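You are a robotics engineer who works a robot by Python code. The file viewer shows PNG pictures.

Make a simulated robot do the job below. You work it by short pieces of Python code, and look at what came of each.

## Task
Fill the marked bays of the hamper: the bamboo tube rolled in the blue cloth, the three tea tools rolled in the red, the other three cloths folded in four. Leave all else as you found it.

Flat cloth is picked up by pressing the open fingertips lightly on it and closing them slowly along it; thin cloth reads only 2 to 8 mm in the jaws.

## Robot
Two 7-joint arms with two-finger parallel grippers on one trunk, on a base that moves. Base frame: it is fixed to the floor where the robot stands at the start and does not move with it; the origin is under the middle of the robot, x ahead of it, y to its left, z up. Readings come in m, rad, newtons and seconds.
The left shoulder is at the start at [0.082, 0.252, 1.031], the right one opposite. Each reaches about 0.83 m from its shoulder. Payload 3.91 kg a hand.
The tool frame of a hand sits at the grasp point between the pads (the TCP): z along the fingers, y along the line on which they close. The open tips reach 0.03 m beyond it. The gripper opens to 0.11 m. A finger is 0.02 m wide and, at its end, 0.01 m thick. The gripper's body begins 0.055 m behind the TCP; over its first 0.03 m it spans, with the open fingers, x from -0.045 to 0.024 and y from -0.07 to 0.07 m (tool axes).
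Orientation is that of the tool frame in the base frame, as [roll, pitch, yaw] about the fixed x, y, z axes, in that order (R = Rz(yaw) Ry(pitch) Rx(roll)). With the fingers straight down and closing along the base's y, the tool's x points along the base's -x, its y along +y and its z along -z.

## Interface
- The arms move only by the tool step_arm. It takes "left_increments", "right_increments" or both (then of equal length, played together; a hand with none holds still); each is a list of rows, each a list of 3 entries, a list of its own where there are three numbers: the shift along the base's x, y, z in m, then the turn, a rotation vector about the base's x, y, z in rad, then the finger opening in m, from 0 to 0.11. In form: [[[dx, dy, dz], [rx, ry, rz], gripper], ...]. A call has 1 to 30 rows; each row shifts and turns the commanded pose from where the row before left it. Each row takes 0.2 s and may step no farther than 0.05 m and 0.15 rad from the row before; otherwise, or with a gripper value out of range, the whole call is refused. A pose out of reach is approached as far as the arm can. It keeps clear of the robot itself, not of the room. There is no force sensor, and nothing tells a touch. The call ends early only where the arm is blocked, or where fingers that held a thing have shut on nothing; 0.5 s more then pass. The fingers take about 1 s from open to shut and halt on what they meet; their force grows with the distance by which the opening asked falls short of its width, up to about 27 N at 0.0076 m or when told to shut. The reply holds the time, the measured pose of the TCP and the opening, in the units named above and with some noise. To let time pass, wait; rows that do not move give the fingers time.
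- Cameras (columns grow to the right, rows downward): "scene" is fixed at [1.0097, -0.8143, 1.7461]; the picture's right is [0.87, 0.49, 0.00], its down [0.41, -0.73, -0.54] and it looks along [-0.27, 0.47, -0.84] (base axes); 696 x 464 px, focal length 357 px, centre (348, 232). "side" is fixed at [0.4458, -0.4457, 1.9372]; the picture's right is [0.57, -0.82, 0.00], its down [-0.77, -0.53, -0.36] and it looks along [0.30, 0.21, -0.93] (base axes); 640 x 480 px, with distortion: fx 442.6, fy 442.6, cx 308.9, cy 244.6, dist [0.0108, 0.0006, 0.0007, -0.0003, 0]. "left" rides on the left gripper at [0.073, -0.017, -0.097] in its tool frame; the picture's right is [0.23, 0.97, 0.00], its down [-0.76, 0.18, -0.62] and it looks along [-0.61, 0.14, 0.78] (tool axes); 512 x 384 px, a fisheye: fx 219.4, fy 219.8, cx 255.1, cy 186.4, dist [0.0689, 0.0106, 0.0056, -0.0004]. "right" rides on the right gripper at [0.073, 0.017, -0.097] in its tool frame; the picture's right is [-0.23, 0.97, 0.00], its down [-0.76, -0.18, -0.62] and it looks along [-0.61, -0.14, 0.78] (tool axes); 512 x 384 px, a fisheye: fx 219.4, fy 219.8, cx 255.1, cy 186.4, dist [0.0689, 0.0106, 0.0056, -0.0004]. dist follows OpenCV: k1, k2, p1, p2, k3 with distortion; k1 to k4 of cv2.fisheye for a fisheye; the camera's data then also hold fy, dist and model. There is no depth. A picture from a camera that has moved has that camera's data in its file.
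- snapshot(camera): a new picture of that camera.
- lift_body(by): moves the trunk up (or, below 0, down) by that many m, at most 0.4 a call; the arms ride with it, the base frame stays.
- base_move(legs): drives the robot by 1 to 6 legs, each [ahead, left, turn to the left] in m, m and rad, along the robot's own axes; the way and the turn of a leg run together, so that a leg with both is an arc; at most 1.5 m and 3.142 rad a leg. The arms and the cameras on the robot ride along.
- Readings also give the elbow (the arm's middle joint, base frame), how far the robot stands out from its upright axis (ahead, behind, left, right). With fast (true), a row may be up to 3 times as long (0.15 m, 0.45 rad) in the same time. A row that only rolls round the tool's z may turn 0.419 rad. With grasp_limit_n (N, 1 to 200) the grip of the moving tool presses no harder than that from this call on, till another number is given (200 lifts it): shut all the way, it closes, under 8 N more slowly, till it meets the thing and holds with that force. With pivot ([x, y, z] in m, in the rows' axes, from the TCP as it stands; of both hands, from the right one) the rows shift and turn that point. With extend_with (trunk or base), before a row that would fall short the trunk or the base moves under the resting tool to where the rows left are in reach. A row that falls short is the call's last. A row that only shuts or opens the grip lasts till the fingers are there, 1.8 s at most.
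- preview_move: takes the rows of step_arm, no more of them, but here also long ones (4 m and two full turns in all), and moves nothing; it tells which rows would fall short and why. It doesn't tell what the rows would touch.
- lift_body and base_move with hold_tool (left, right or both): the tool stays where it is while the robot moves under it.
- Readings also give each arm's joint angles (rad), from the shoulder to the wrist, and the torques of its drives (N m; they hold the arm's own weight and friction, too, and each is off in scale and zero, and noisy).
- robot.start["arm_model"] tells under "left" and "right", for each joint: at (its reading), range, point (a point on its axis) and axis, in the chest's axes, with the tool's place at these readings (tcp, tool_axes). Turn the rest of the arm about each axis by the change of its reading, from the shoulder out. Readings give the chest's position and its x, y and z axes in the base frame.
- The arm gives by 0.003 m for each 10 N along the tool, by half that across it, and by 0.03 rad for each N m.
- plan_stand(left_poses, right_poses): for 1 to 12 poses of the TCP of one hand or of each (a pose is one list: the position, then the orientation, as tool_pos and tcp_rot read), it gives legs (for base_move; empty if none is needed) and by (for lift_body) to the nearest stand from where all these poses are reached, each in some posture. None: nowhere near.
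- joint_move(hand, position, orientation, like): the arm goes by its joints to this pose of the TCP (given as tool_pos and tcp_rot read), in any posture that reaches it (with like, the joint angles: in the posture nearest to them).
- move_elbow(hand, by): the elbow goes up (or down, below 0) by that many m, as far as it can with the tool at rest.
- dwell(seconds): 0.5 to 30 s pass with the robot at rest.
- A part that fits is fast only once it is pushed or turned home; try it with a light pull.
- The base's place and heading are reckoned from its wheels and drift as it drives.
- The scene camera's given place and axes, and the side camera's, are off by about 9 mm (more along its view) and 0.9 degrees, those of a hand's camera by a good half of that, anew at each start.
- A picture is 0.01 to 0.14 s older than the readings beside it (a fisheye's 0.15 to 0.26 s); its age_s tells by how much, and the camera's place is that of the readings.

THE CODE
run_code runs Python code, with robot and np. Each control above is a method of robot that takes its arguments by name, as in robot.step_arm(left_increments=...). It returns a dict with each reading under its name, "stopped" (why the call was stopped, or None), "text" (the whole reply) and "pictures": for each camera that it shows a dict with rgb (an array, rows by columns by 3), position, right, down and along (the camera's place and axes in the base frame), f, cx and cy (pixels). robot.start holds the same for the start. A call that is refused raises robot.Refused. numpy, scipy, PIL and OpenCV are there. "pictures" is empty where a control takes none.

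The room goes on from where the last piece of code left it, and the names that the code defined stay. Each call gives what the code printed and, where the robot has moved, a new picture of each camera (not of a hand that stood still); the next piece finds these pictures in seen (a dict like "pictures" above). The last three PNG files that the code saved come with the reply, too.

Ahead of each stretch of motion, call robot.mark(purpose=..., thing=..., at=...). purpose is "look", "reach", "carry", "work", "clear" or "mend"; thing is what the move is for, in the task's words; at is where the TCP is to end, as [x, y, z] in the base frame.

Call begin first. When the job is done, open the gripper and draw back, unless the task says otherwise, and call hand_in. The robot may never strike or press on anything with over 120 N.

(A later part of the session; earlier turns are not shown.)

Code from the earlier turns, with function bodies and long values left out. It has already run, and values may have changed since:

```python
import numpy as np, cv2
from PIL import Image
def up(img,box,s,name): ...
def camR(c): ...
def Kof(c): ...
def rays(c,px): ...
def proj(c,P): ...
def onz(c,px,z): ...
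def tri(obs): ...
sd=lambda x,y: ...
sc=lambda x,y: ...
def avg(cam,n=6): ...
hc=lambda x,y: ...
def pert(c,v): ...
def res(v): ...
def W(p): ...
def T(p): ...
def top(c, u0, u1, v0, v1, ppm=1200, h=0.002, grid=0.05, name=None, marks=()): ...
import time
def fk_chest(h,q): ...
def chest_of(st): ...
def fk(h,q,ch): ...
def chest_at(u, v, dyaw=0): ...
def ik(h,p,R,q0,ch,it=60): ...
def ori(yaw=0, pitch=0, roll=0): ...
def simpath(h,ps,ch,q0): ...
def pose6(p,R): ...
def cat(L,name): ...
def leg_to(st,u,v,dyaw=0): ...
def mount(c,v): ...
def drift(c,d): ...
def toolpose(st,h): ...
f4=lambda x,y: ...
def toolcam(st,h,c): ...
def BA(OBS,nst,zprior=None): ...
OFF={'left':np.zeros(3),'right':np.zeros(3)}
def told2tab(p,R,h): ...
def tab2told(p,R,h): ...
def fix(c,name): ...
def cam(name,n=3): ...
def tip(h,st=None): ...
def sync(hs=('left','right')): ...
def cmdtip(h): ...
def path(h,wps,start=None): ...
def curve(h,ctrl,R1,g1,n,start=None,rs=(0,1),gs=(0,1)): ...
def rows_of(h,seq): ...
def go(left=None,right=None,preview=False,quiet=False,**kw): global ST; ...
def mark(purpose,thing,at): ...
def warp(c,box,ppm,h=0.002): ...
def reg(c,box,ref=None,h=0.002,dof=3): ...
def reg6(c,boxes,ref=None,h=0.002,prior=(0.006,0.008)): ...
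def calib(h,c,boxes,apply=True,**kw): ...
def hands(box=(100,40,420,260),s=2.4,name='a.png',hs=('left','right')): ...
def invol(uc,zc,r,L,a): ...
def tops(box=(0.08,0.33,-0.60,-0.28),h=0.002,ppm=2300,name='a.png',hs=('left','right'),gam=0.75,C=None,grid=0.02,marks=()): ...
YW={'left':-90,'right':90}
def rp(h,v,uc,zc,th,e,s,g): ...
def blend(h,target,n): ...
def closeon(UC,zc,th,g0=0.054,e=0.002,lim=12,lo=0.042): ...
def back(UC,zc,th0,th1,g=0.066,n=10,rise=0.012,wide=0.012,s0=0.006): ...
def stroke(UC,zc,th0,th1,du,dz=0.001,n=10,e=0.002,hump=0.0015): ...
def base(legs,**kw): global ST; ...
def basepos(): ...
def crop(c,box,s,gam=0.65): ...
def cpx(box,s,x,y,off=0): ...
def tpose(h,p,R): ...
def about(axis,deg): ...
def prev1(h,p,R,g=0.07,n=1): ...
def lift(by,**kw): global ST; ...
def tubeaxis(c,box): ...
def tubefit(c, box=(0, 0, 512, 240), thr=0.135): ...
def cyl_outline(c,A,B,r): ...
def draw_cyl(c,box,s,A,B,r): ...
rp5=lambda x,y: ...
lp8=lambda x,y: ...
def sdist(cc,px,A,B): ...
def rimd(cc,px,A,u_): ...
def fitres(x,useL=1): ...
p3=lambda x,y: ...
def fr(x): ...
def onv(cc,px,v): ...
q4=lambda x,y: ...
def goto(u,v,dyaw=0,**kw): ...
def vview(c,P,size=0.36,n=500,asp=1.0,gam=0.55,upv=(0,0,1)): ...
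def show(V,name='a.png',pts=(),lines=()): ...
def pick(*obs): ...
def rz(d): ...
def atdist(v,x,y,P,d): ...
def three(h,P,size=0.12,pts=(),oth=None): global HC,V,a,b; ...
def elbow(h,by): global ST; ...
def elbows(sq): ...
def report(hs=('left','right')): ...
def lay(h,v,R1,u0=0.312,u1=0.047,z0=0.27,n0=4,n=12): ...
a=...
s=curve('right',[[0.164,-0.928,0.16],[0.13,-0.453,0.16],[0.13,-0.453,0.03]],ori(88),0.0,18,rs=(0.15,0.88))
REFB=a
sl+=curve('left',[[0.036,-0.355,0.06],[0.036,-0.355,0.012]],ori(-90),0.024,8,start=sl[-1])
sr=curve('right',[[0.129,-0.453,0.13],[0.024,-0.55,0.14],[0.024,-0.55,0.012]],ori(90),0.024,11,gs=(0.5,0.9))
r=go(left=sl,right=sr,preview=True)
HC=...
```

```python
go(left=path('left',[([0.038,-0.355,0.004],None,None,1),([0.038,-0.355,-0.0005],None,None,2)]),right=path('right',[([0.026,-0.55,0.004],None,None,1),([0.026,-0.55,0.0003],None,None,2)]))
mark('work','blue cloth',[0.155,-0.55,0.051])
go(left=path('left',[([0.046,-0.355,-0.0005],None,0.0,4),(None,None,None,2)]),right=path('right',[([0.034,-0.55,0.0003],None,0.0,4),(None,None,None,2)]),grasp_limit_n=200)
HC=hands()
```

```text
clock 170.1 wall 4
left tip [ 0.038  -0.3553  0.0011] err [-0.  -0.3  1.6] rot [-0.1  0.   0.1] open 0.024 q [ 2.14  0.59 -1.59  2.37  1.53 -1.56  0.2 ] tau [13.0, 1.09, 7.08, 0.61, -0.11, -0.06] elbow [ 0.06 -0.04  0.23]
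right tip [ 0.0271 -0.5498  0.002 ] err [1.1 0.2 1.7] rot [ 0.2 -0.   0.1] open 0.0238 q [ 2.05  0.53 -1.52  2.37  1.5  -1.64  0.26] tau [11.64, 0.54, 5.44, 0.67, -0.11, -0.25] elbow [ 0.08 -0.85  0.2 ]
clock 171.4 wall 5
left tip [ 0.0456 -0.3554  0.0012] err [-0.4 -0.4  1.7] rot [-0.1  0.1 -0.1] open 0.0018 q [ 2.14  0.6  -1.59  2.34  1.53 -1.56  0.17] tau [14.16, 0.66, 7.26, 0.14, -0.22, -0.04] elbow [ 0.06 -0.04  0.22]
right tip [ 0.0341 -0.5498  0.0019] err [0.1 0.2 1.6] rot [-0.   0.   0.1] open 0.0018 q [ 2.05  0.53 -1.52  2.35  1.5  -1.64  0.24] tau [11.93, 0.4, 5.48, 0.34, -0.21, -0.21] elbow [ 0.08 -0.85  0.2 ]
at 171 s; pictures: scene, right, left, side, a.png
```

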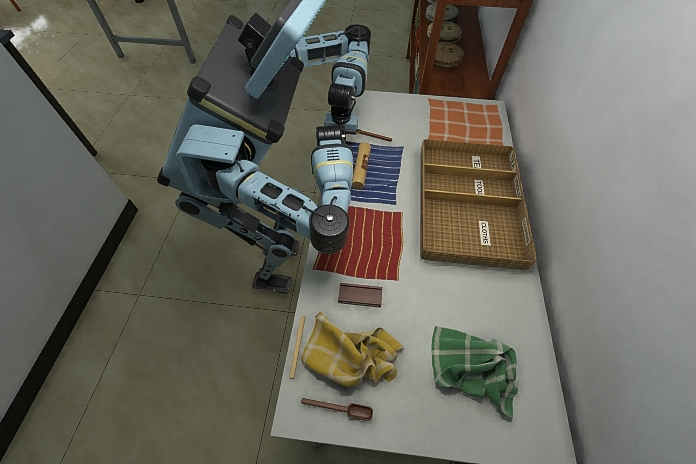

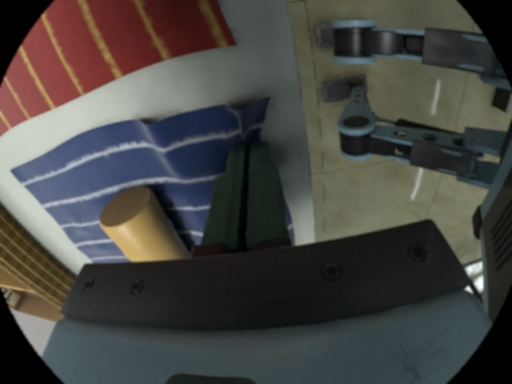

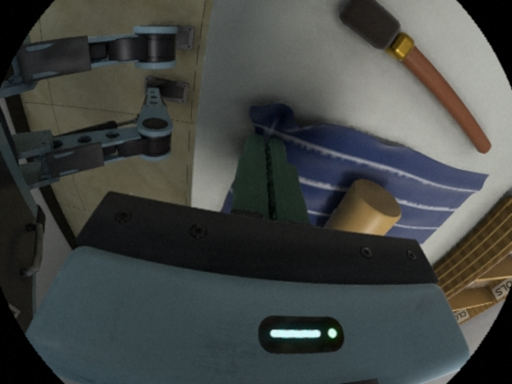

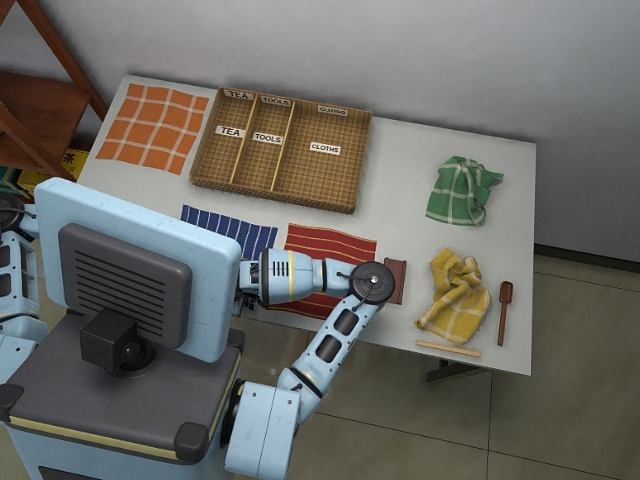

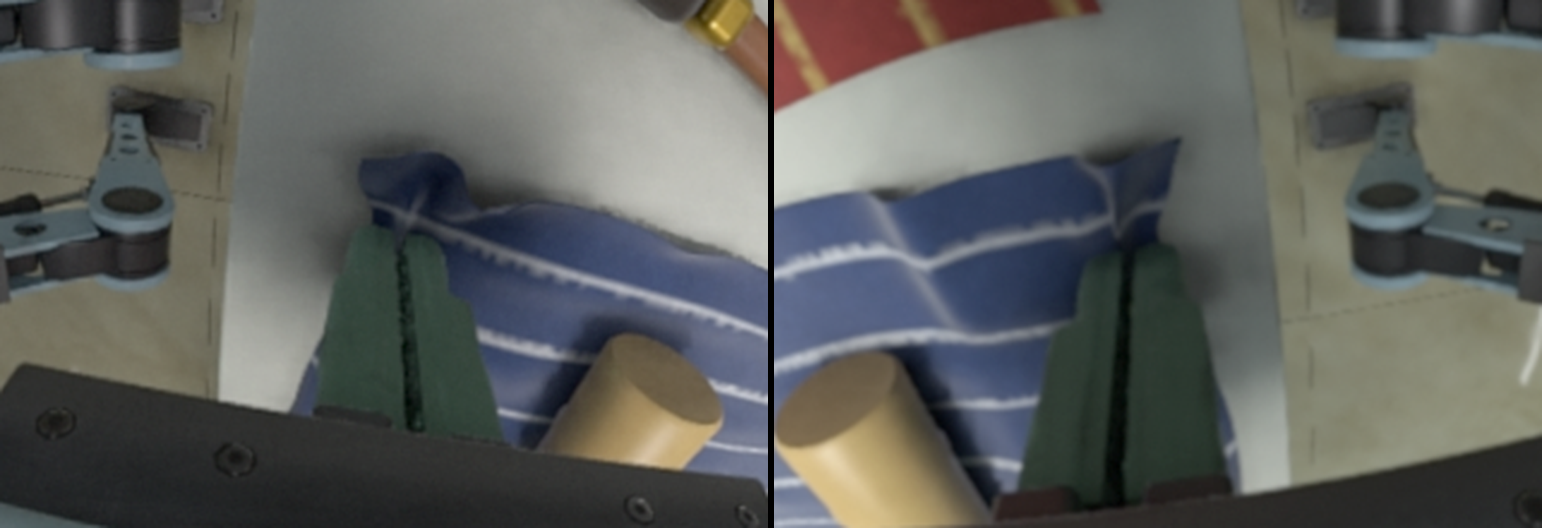

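```python
def flap(h,v,uc,L,zc=0.0235,r=0.0235,end=(0.022,0.051)):
    pts=[invol(uc,zc,r,L,np.radians(a)) for a in(10,24,40,57,76,97,122,150)]+[np.array([uc+end[0]-0.004,end[1]+0.002]),np.array([uc+end[0],end[1]])]
    return [(np.array([p[0],v,p[1]]),ori(YW[h]),0.0) for p in pts]
go(left=flap('left',-0.355,0.134,0.083),right=flap('right',-0.55,0.128,0.088))
HC=hands(); tops(box=(0.05,0.3,-0.62,-0.29),h=0.0235,name='b.png',ppm=2200)
```

```text
clock 173.7 wall 10
left tip [ 0.1566 -0.3546  0.0517] err [0.6 0.4 0.7] rot [-0.  -0.2 -0. ] open 0.0018 q [ 2.22  0.56 -1.52  1.96  1.64 -1.63 -0.17] tau [16.88, 0.49, 9.2, -0.49, -0.13, -0.02] elbow [ 0.07 -0.05  0.25]
right tip [ 0.1504 -0.5492  0.0502] err [ 0.4  0.8 -0.8] rot [-0.   0.2  0.1] open 0.0018 q [ 2.14  0.51 -1.44  1.95  1.6  -1.7  -0.13] tau [16.54, 0.3, 8.36, 0.07, -0.02, -0.06] elbow [ 0.08 -0.84  0.23]
at 174 s; pictures: scene, right, left, side, a.png, b.png
```

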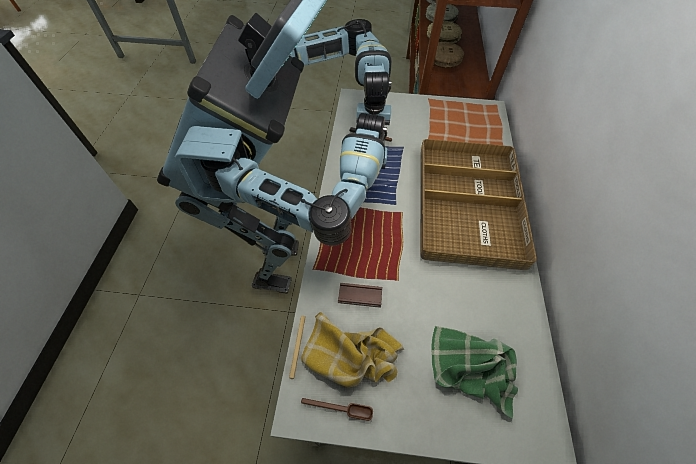

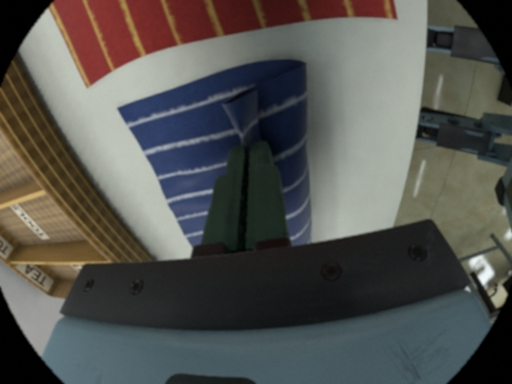

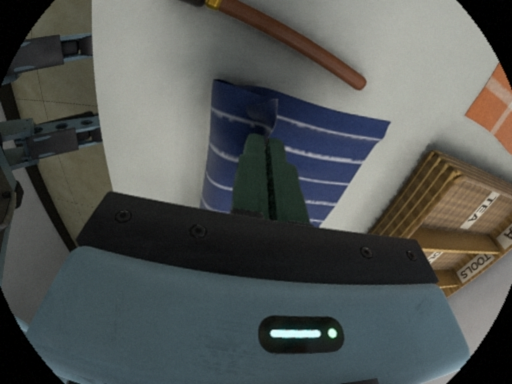

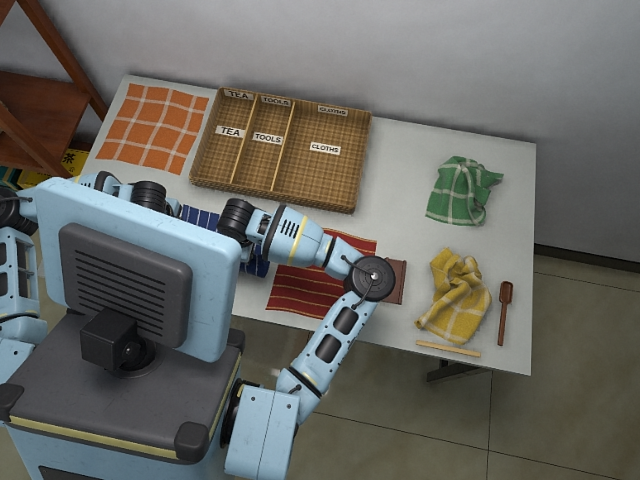

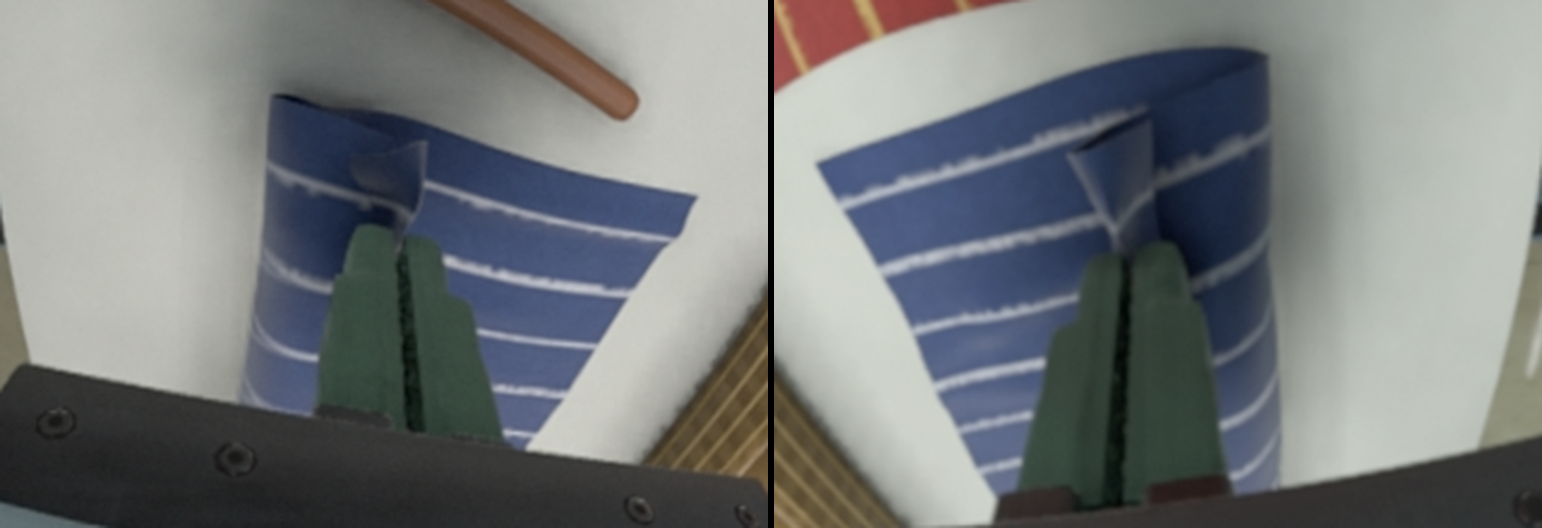

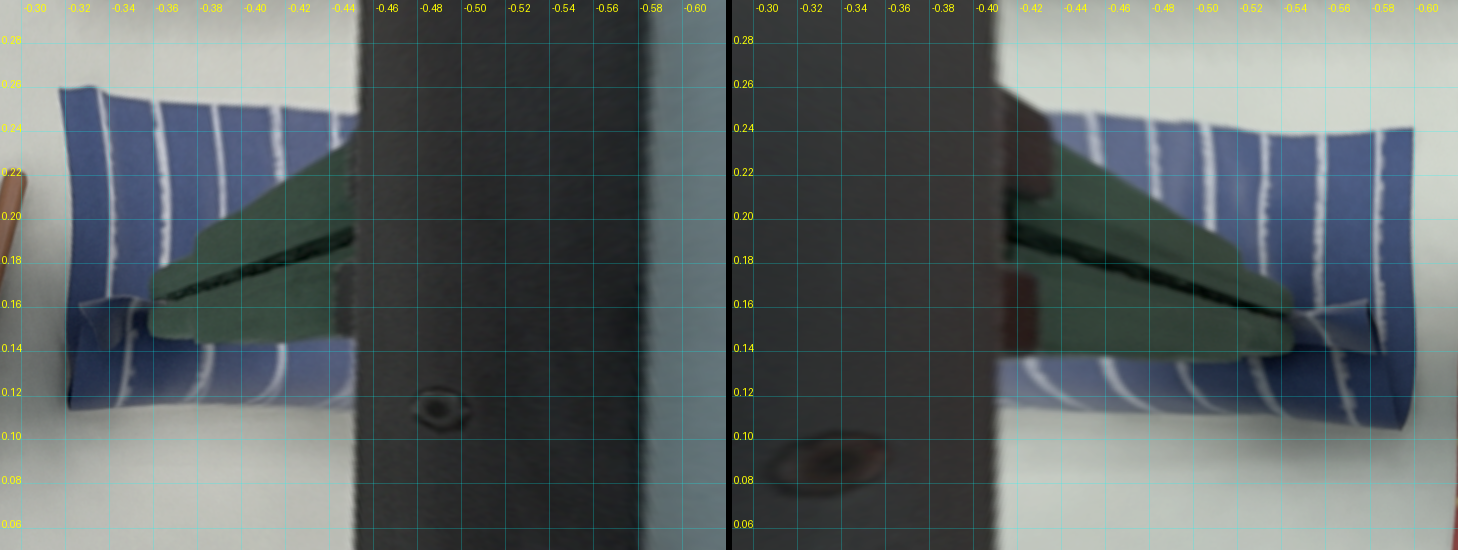

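```python
sl=path('left',[([0.162,-0.355,0.051],None,0.0,1),([0.167,-0.355,0.054],None,0.03,2),([0.155,-0.37,0.064],None,0.072,2)])
sr=path('right',[([0.156,-0.55,0.051],None,0.0,1),([0.161,-0.55,0.054],None,0.03,2),([0.149,-0.536,0.064],None,0.072,2)])
go(left=sl,right=sr); time.sleep(0.5)
HC=hands(); tops(box=(0.05,0.3,-0.62,-0.29),h=0.0235,name='b.png',ppm=2200)
```

```text
clock 175.8 wall 5
left tip [ 0.1549 -0.3698  0.0649] err [-0.1  0.2  0.9] rot [-0.  -0.2 -0.1] open 0.0717 q [ 2.24  0.52 -1.5   1.94  1.66 -1.65 -0.14] tau [17.29, 1.37, 9.06, -0.85, -0.06, -0.07] elbow [ 0.08 -0.06  0.26]
right tip [ 0.1495 -0.5356  0.0634] err [ 0.5  0.4 -0.6] rot [-0.   0.2  0.1] open 0.0715 q [ 2.16  0.47 -1.42  1.93  1.62 -1.71 -0.1 ] tau [16.21, -0.52, 8.43, 0.26, 0.11, -0.16] elbow [ 0.09 -0.83  0.24]
at 176 s; pictures: scene, right, left, side, a.png, b.png
```

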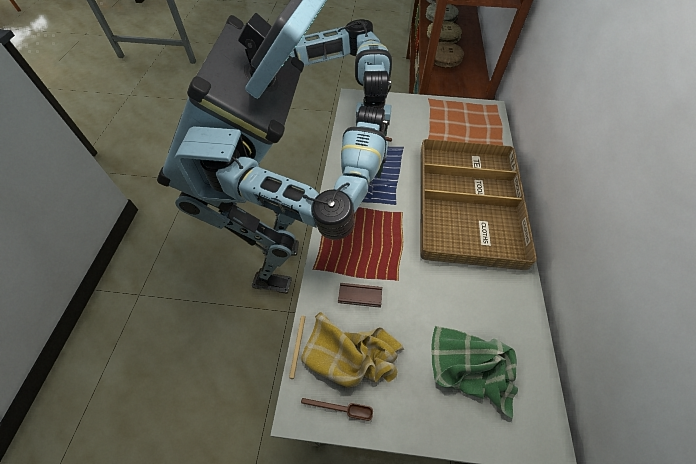

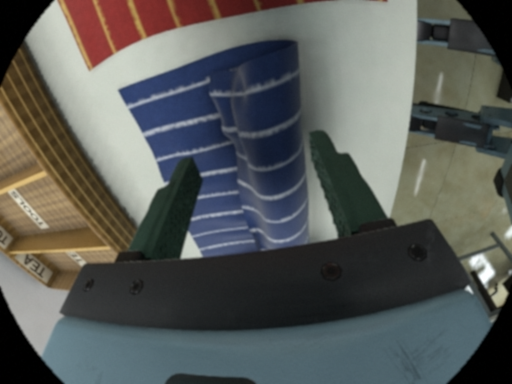

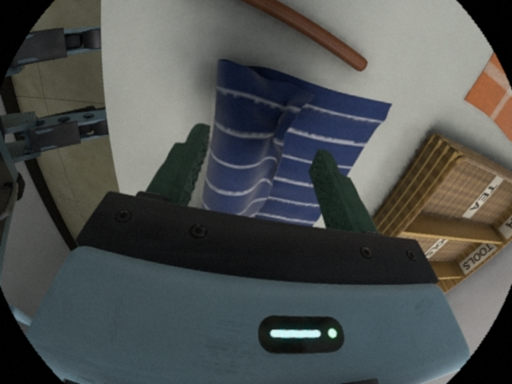

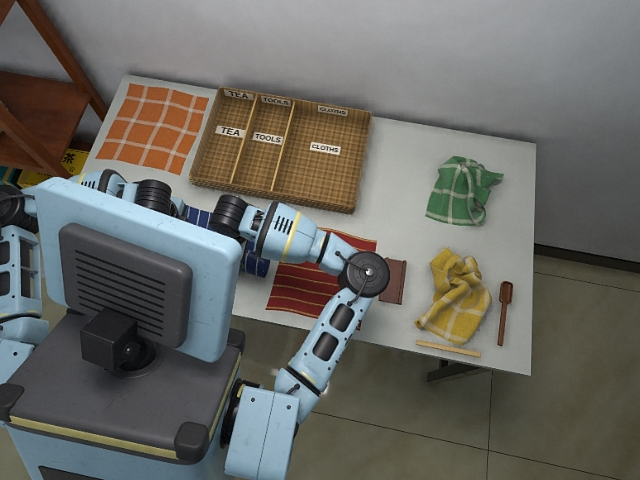

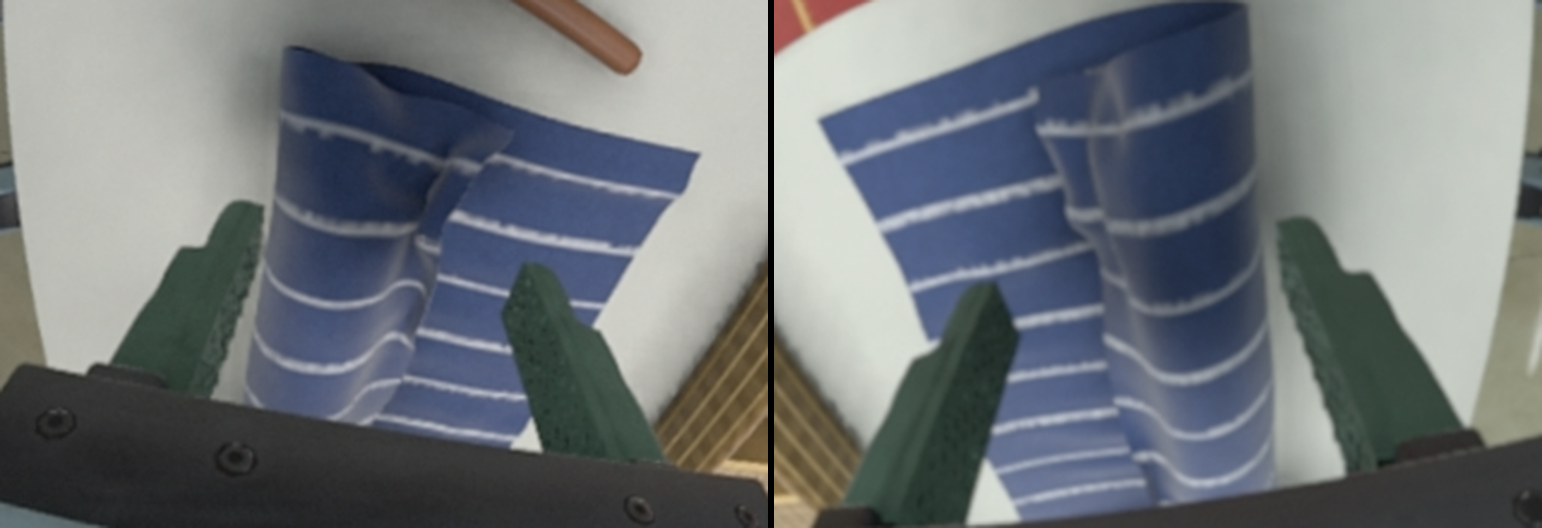

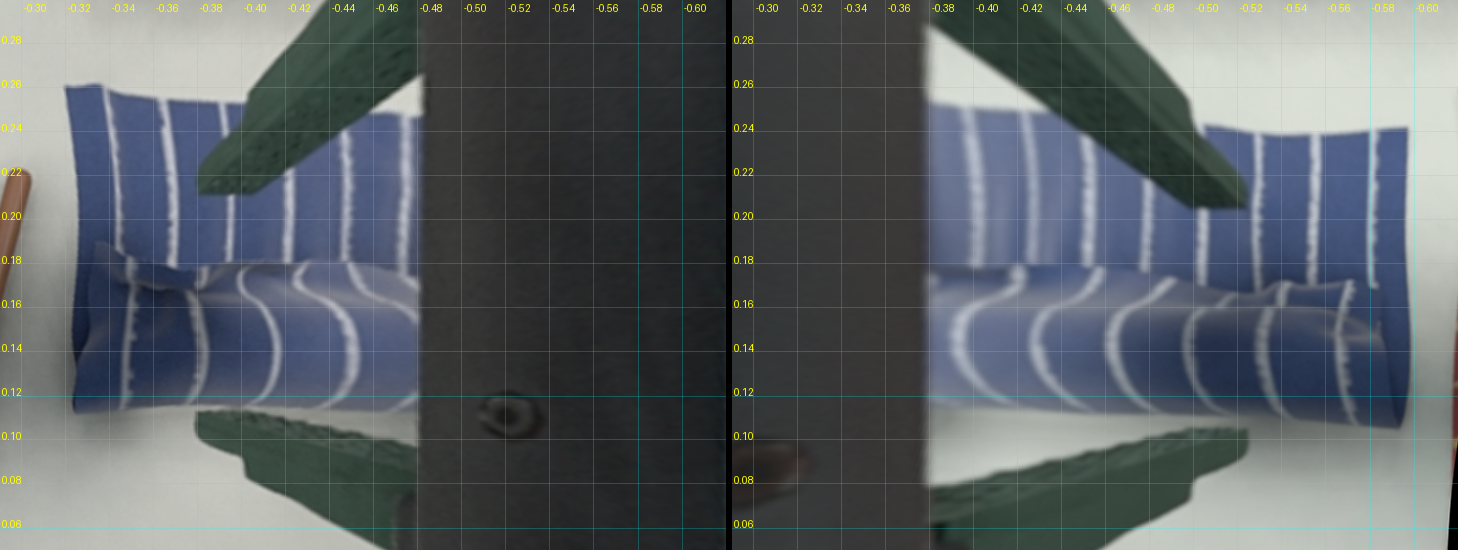

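```python
VV={'left':-0.384,'right':-0.524}; UC={'left':0.139,'right':0.1345}
sq={}
for h in VV:
    s=blend(h,rp(h,VV[h],UC[h],0.0235,28,-0.022,0.006,0.072),4)
    s+=[rp(h,VV[h],UC[h],0.0235,34,-0.010,0.006,0.068),rp(h,VV[h],UC[h],0.0235,35,0.001,0.006,0.066)]
    sq[h]=s
elbows(sq); r=go(**sq,preview=True); assert 'every row' in r['text']
mark('work','bamboo tube in the blue cloth',[0.15,-0.524,0.025])
go(**sq)
HC=hands(); tops(box=(0.05,0.3,-0.62,-0.29),h=0.0235,name='b.png',ppm=2200)
```

```text
left lowest elbow (model) [ 0.08 -0.08  0.25] end elbow [ 0.08 -0.08  0.25] end q [ 2.23  0.47 -1.73  2.37  0.94 -1.64  0.35] ik err 0.000
right lowest elbow (model) [ 0.09 -0.81  0.23] end elbow [ 0.09 -0.81  0.23] end q [ 2.16  0.42 -1.67  2.35  0.92 -1.71  0.34] ik err 0.000
left rows 6 max step 0.012 0.122
right rows 6 max step 0.012 0.122
every row is in reach
clock 177.4 wall 3
left tip [ 0.1445 -0.3842  0.0267] err [-0.  -0.2  0.5] rot [-0.  -0.1 -0.1] open 0.0678 q [ 2.24  0.46 -1.74  2.37  0.95 -1.64  0.35] tau [14.49, 1.13, 7.58, 0.35, -0.57, -0.19] elbow [ 0.08 -0.08  0.25]
right tip [ 0.1395 -0.5231  0.0266] err [-0.5  0.9  0.5] rot [ 0.1 -0.2 -0. ] open 0.0673 q [ 2.17  0.42 -1.68  2.35  0.92 -1.71  0.35] tau [12.46, 0.52, 6.04, 0.18, -0.26, -0.37] elbow [ 0.1  -0.81  0.23]
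at 177 s; pictures: scene, right, left, side, a.png, b.png
```

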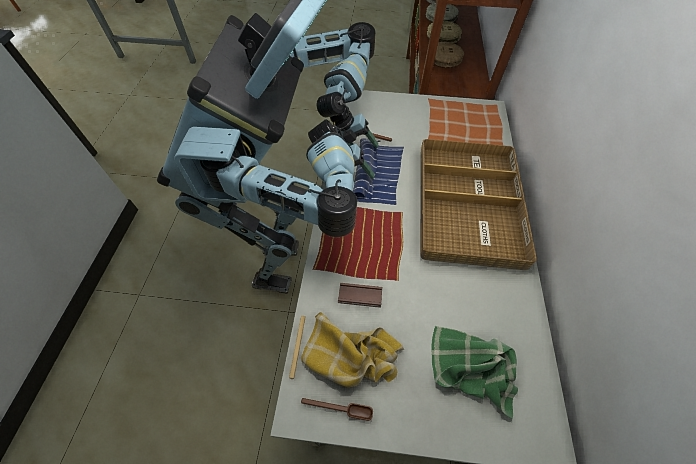

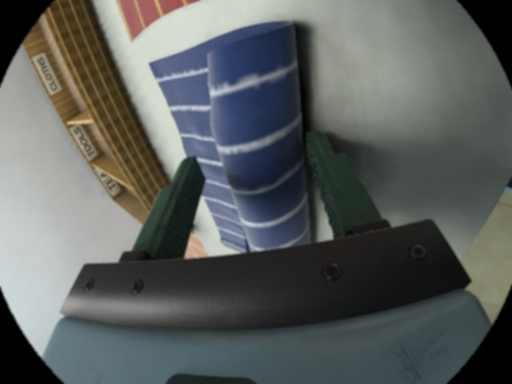

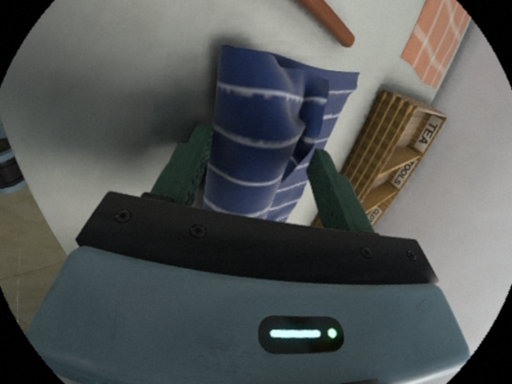

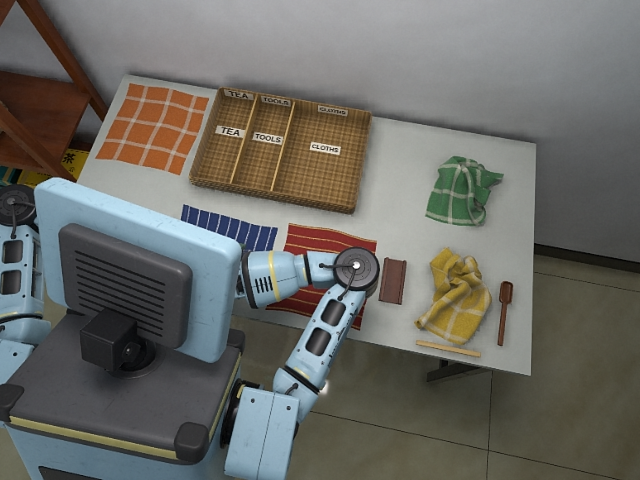

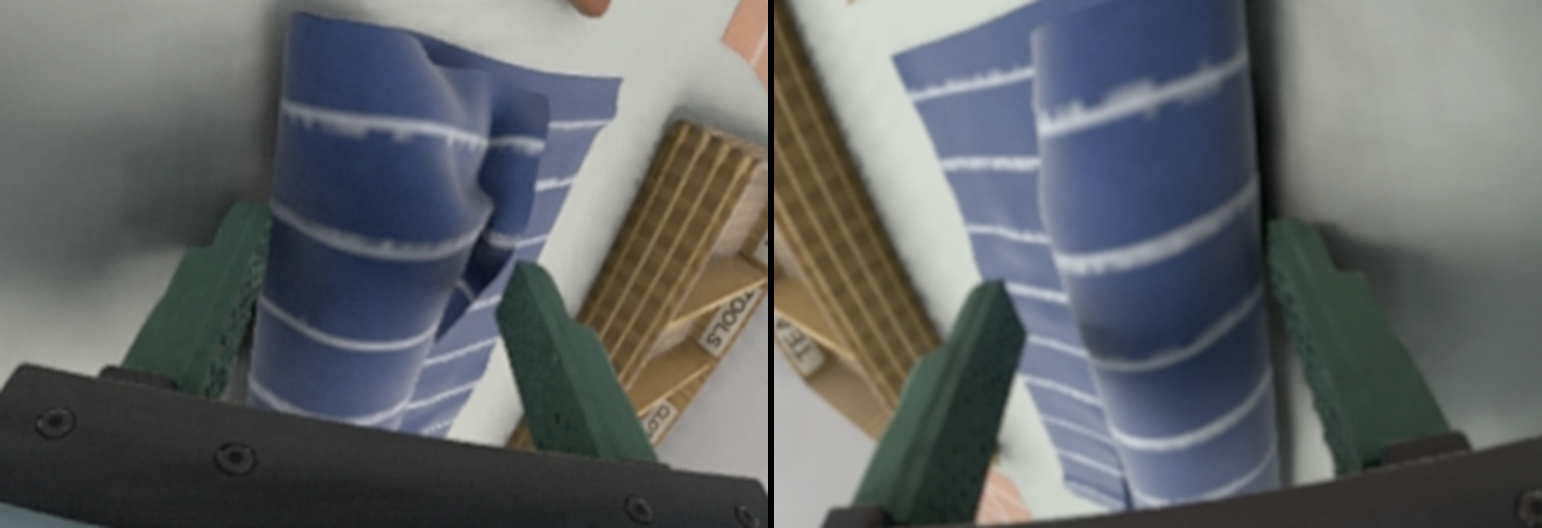

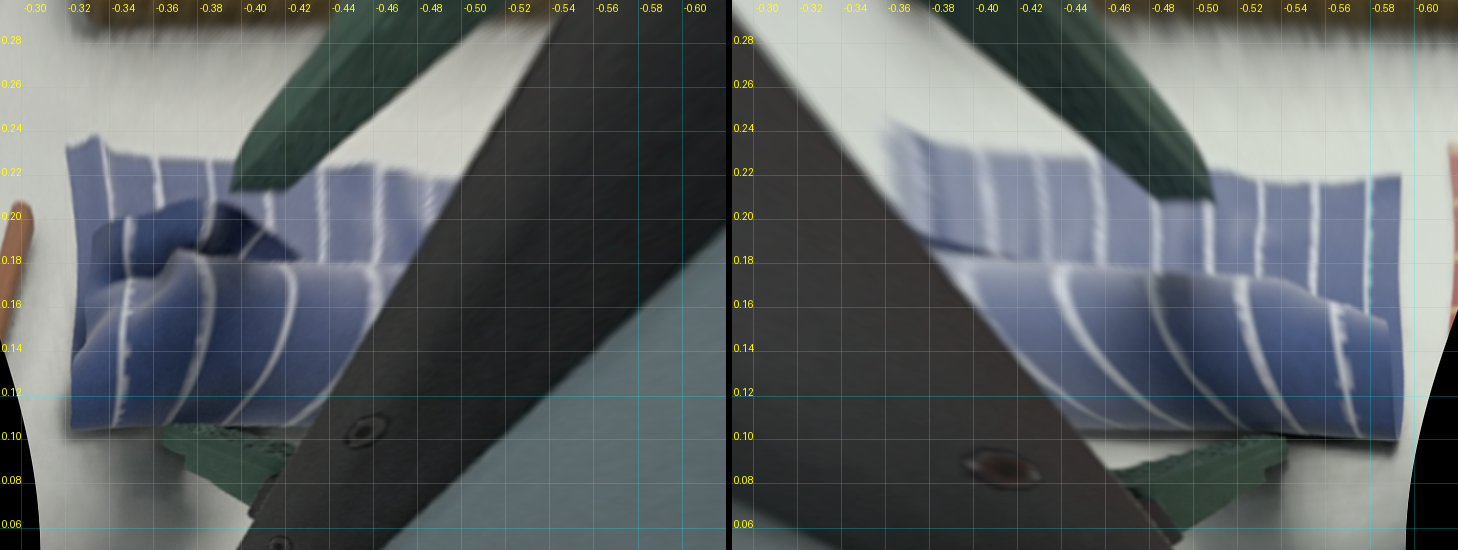

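```python
E=0.004
closeon(UC,0.0235,35,e=E)
n=10; ths=np.linspace(35,-38,n+1)[1:]
liftz=[0.004,0.008,0.010,0.010,0.010,0.009,0.008,0.007,0.006,0.005]
sq={h:[rp(h,VV[h],UC[h]+0.016*min(1,(i+1)/8),0.0235+liftz[i],ths[i],E,0,0.0) for i in range(n)] for h in VV}
r=go(**sq,preview=True); assert 'every row' in r['text']
go(**sq); UC={h:UC[h]+0.016 for h in UC}; ZC=0.0285
HC=hands(); tops(box=(0.05,0.3,-0.62,-0.29),h=0.001,name='b.png',ppm=2200)
```

```text
clock 179.2 wall 8
left tip [ 0.1413 -0.3839  0.0201] err [-0.   0.1 -0.1] rot [ 0.2  0.  -0.2] open 0.0464 q [ 2.22  0.46 -1.75  2.37  0.93 -1.64  0.36] tau [15.51, 1.79, 8.11, -0.3, -0.83, -0.33] elbow [ 0.08 -0.08  0.25]
right tip [ 0.1378 -0.5231  0.0209] err [1.  0.9 0.7] rot [ 0.3 -0.4 -0.3] open 0.0464 q [ 2.16  0.42 -1.69  2.36  0.9  -1.71  0.36] tau [12.53, -0.45, 6.15, 0.65, -0.21, -0.03] elbow [ 0.1  -0.81  0.23]
left rows 10 max step 0.007 0.127
right rows 10 max step 0.007 0.127
every row is in reach
clock 181.9 wall 15
left tip [ 0.1525 -0.3838  0.0263] err [-0.   0.2  0.9] rot [-0.1  0.  -0.1] open 0.0462 q [ 2.1   0.31 -1.57  1.33  2.1  -1.87 -0.47] tau [20.99, -0.03, 8.3, 0.65, 0.33, 0.02] elbow [ 0.1  -0.13  0.21]
right tip [ 0.149  -0.524   0.0243] err [ 0.9 -0.  -1. ] rot [0.2 0.2 0. ] open 0.0464 q [ 2.08  0.28 -1.56  1.32  2.09 -1.86 -0.45] tau [19.36, -0.78, 8.87, 1.06, 1.02, -0.07] elbow [ 0.11 -0.77  0.21]
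at 182 s; pictures: scene, right, left, side, a.png, b.png
```

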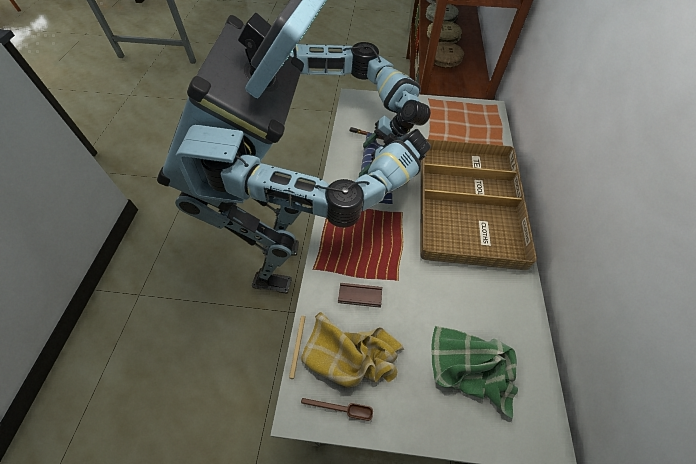

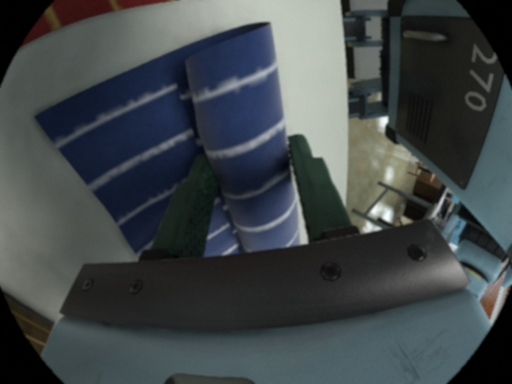

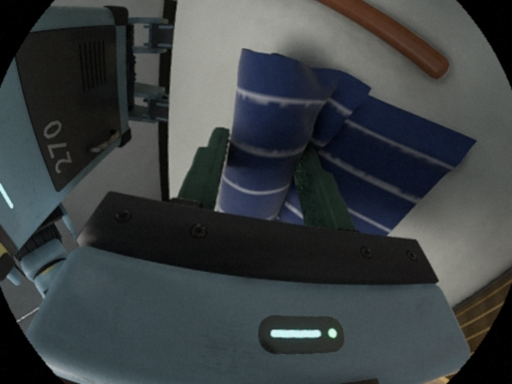

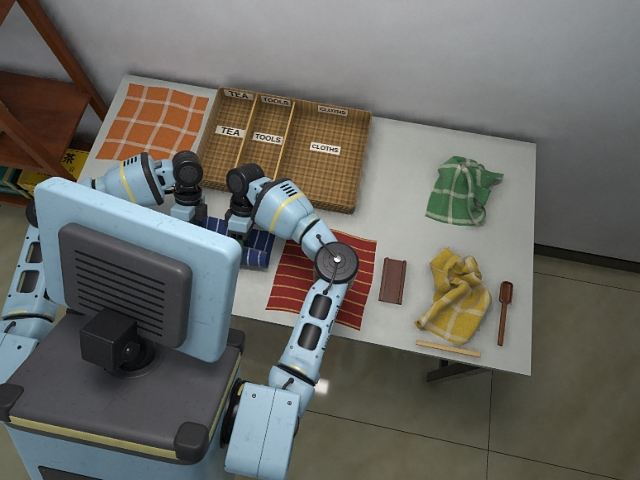

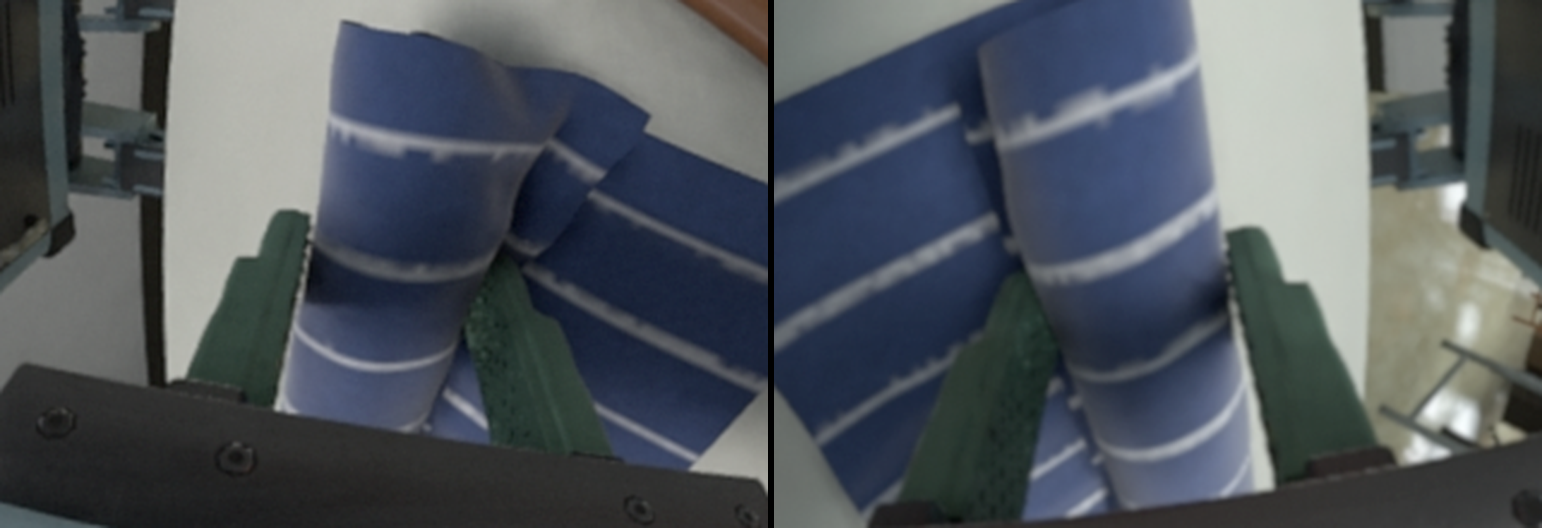

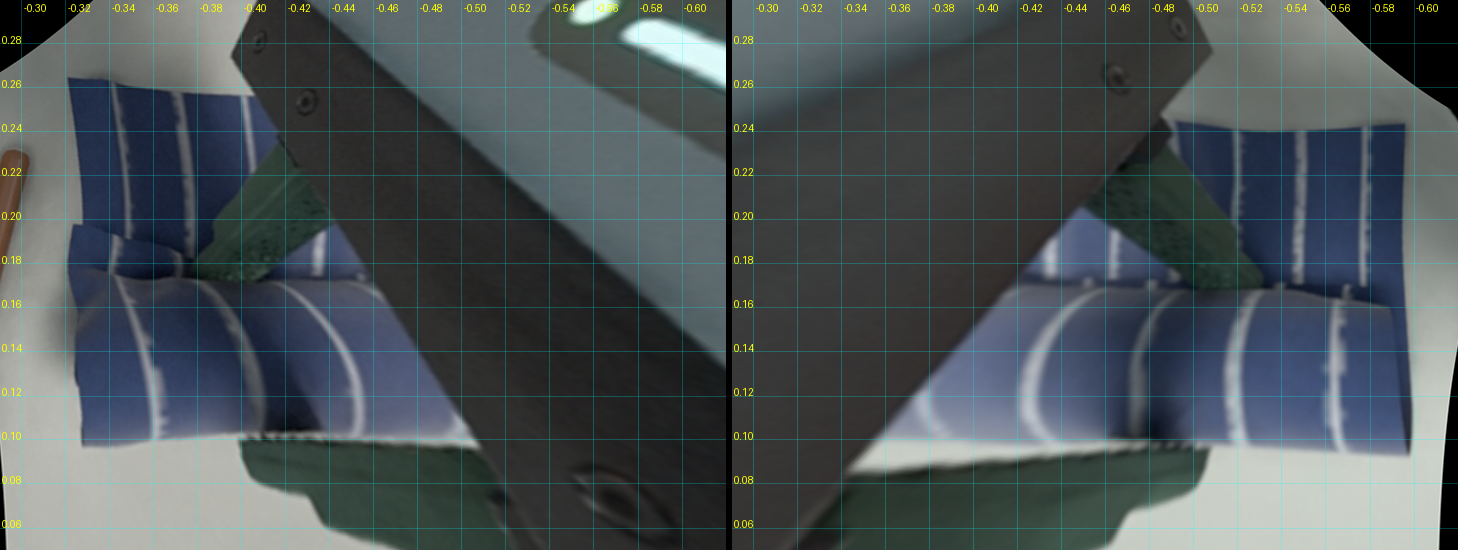

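```python
report()
print(VV,UC,ZC,E)
```

```text
left tip [ 0.1525 -0.3838  0.0263] err [-0.   0.2  0.9] rot [-0.1  0.  -0.1] open 0.0462 q [ 2.1   0.31 -1.57  1.33  2.1  -1.87 -0.47] tau [20.99, -0.03, 8.3, 0.65, 0.33, 0.02] elbow [ 0.1  -0.13  0.21]
right tip [ 0.149  -0.524   0.0243] err [ 0.9 -0.  -1. ] rot [0.2 0.2 0. ] open 0.0464 q [ 2.08  0.28 -1.56  1.32  2.09 -1.86 -0.45] tau [19.36, -0.78, 8.87, 1.06, 1.02, -0.07] elbow [ 0.11 -0.77  0.21]
{'left': -0.384, 'right': -0.524} {'left': 0.15500000000000003, 'right': 0.15050000000000002} 0.0285 0.004
at 182 s; pictures: none, as the robot has not moved
```

```python
HC=hands(box=(0,0,512,384),s=1.6,name='a.png')
tops(name='b.png')
cs=cam('scene'); cd=cam('side')
cat([Image.fromarray(cs['rgb']),Image.fromarray(cd['rgb'])],'c.png')
```

```text
at 182 s; pictures: a.png, b.png, c.png
```

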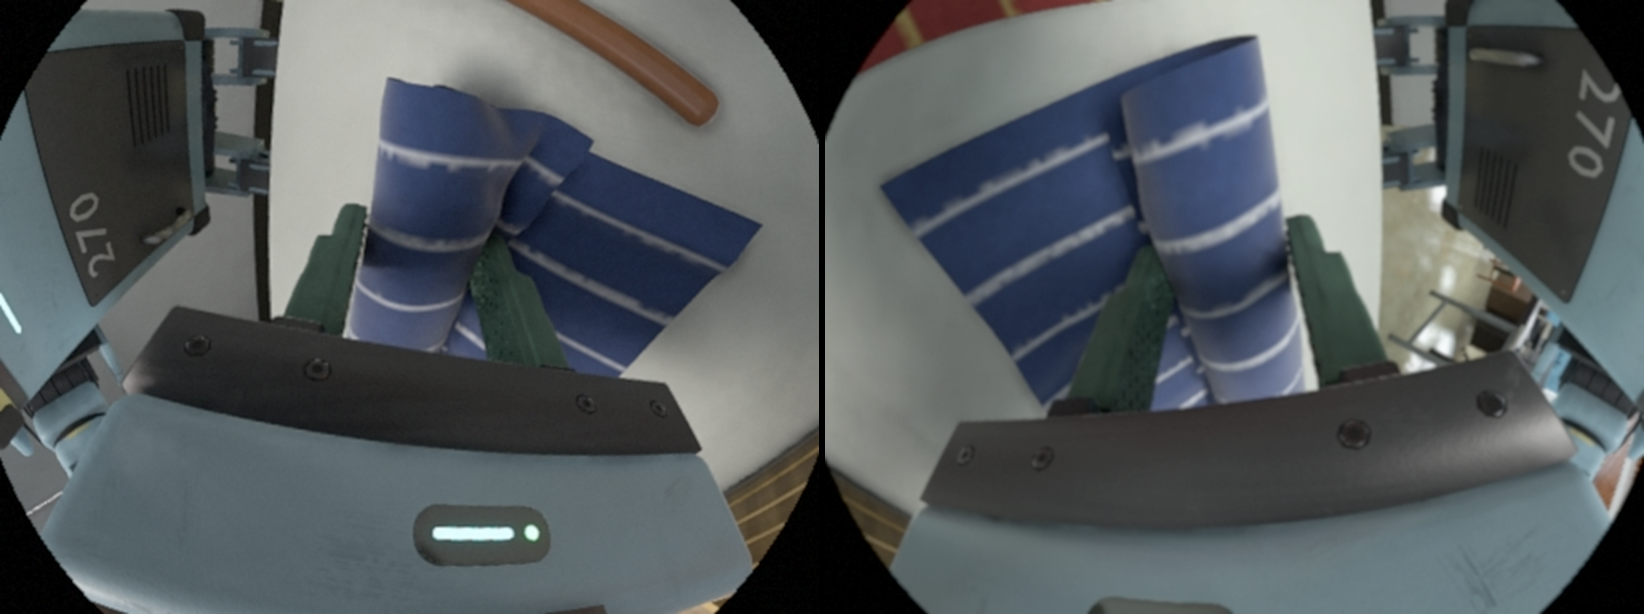

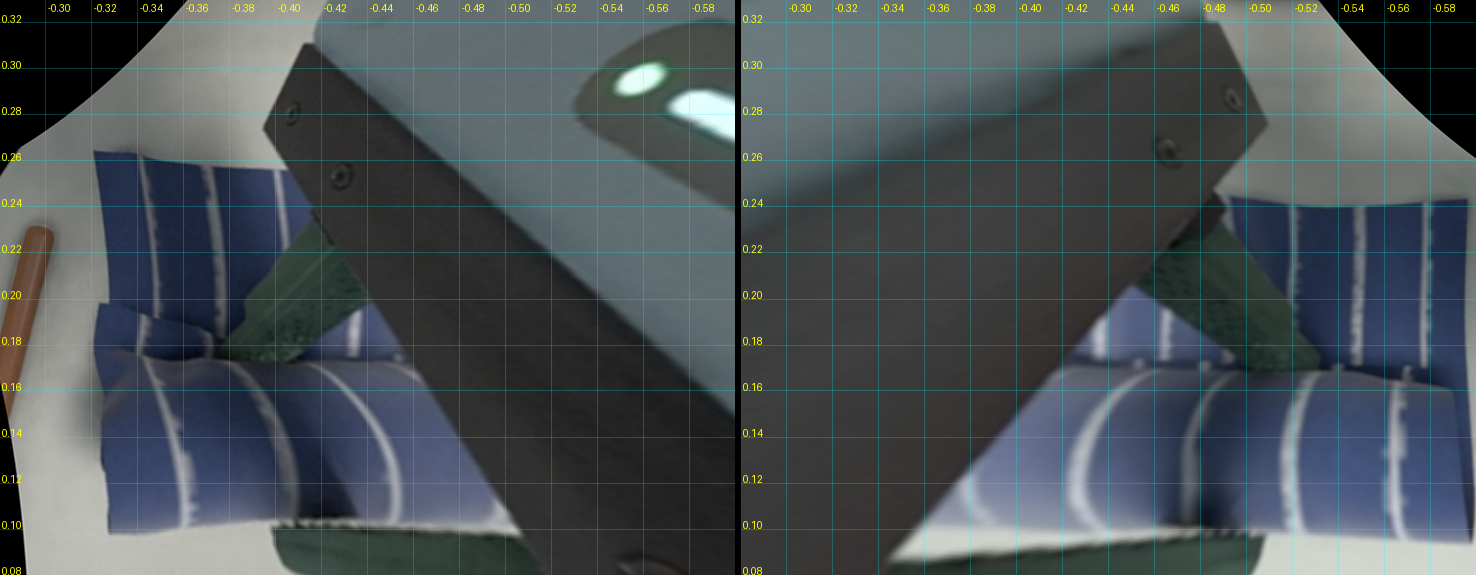

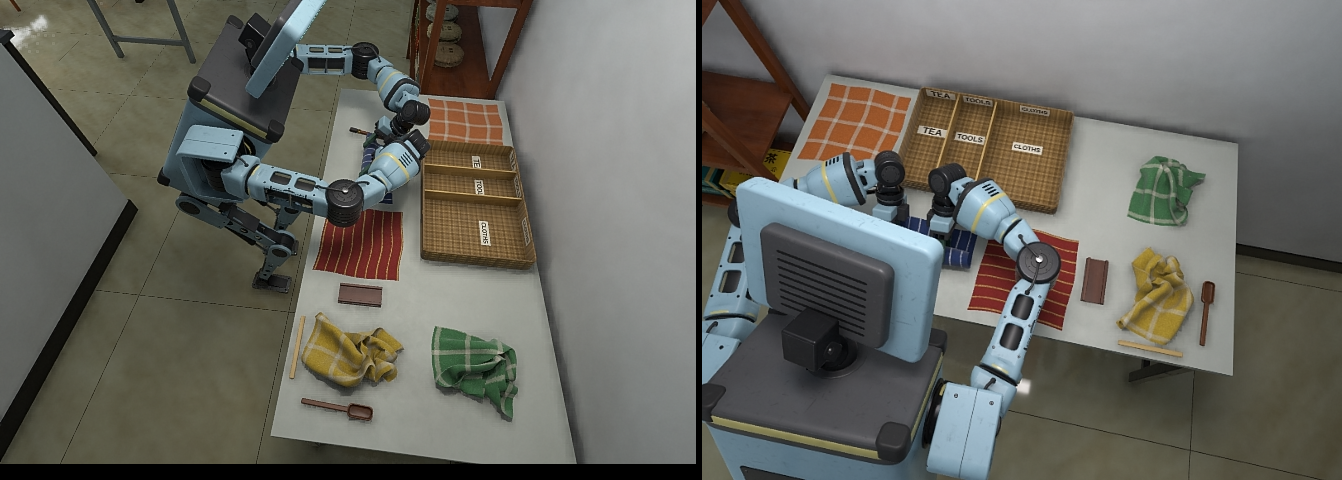

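```python
def ret(h,v,uc,zc,th0,th1,uc1=None,v1=None,g=0.066,n=10,rise=0.012,wide=0.012,s0=0.006,first=True):
    uc1=uc if uc1 is None else uc1; v1=v if v1 is None else v1
    s=[rp(h,v,uc,zc,th0,0.0,-s0*0.8,g)] if first else []
    for i in range(1,n+1):
        a=i/n; b=np.sin(np.pi*a)
        s.append(rp(h,v+(v1-v)*a,uc+(uc1-uc)*a,zc,th0+(th1-th0)*a,-0.001-rise*b,s0*(2*a-1),g+wide*b))
    return s
def clo(h,v,uc,zc,th,e=0.004,g0=0.054):
    return [rp(h,v,uc,zc,th,e-0.001,0.002,g0),rp(h,v,uc,zc,th,e,0,0.04),rp(h,v,uc,zc,th,e,0,0.0)]
sl=ret('left',VV['left'],UC['left'],ZC,-38,38)
elbows({'left':sl})
mark('work','bamboo tube in the blue cloth',[UC['left'],VV['left'],ZC])
go(left=sl,grasp_limit_n=12)
HC=hands(box=(0,0,512,384),s=1.6,name='a.png')
```

```text
left lowest elbow (model) [ 0.1  -0.13  0.22] end elbow [ 0.08 -0.08  0.26] end q [ 2.25  0.47 -1.75  2.35  0.9  -1.63  0.34] ik err 0.000
clock 184.4 wall 22
left tip [ 0.1589 -0.3846  0.0332] err [-0.2 -0.6  0.2] rot [ 0.1 -0.3 -0. ] open 0.0667 q [ 2.35  0.44 -1.84  2.35  0.93 -1.57  0.4 ] tau [14.87, 0.97, 7.58, -0.85, -0.77, -0.48] elbow [ 0.08 -0.08  0.28]
at 185 s; pictures: scene, left, side, a.png
```

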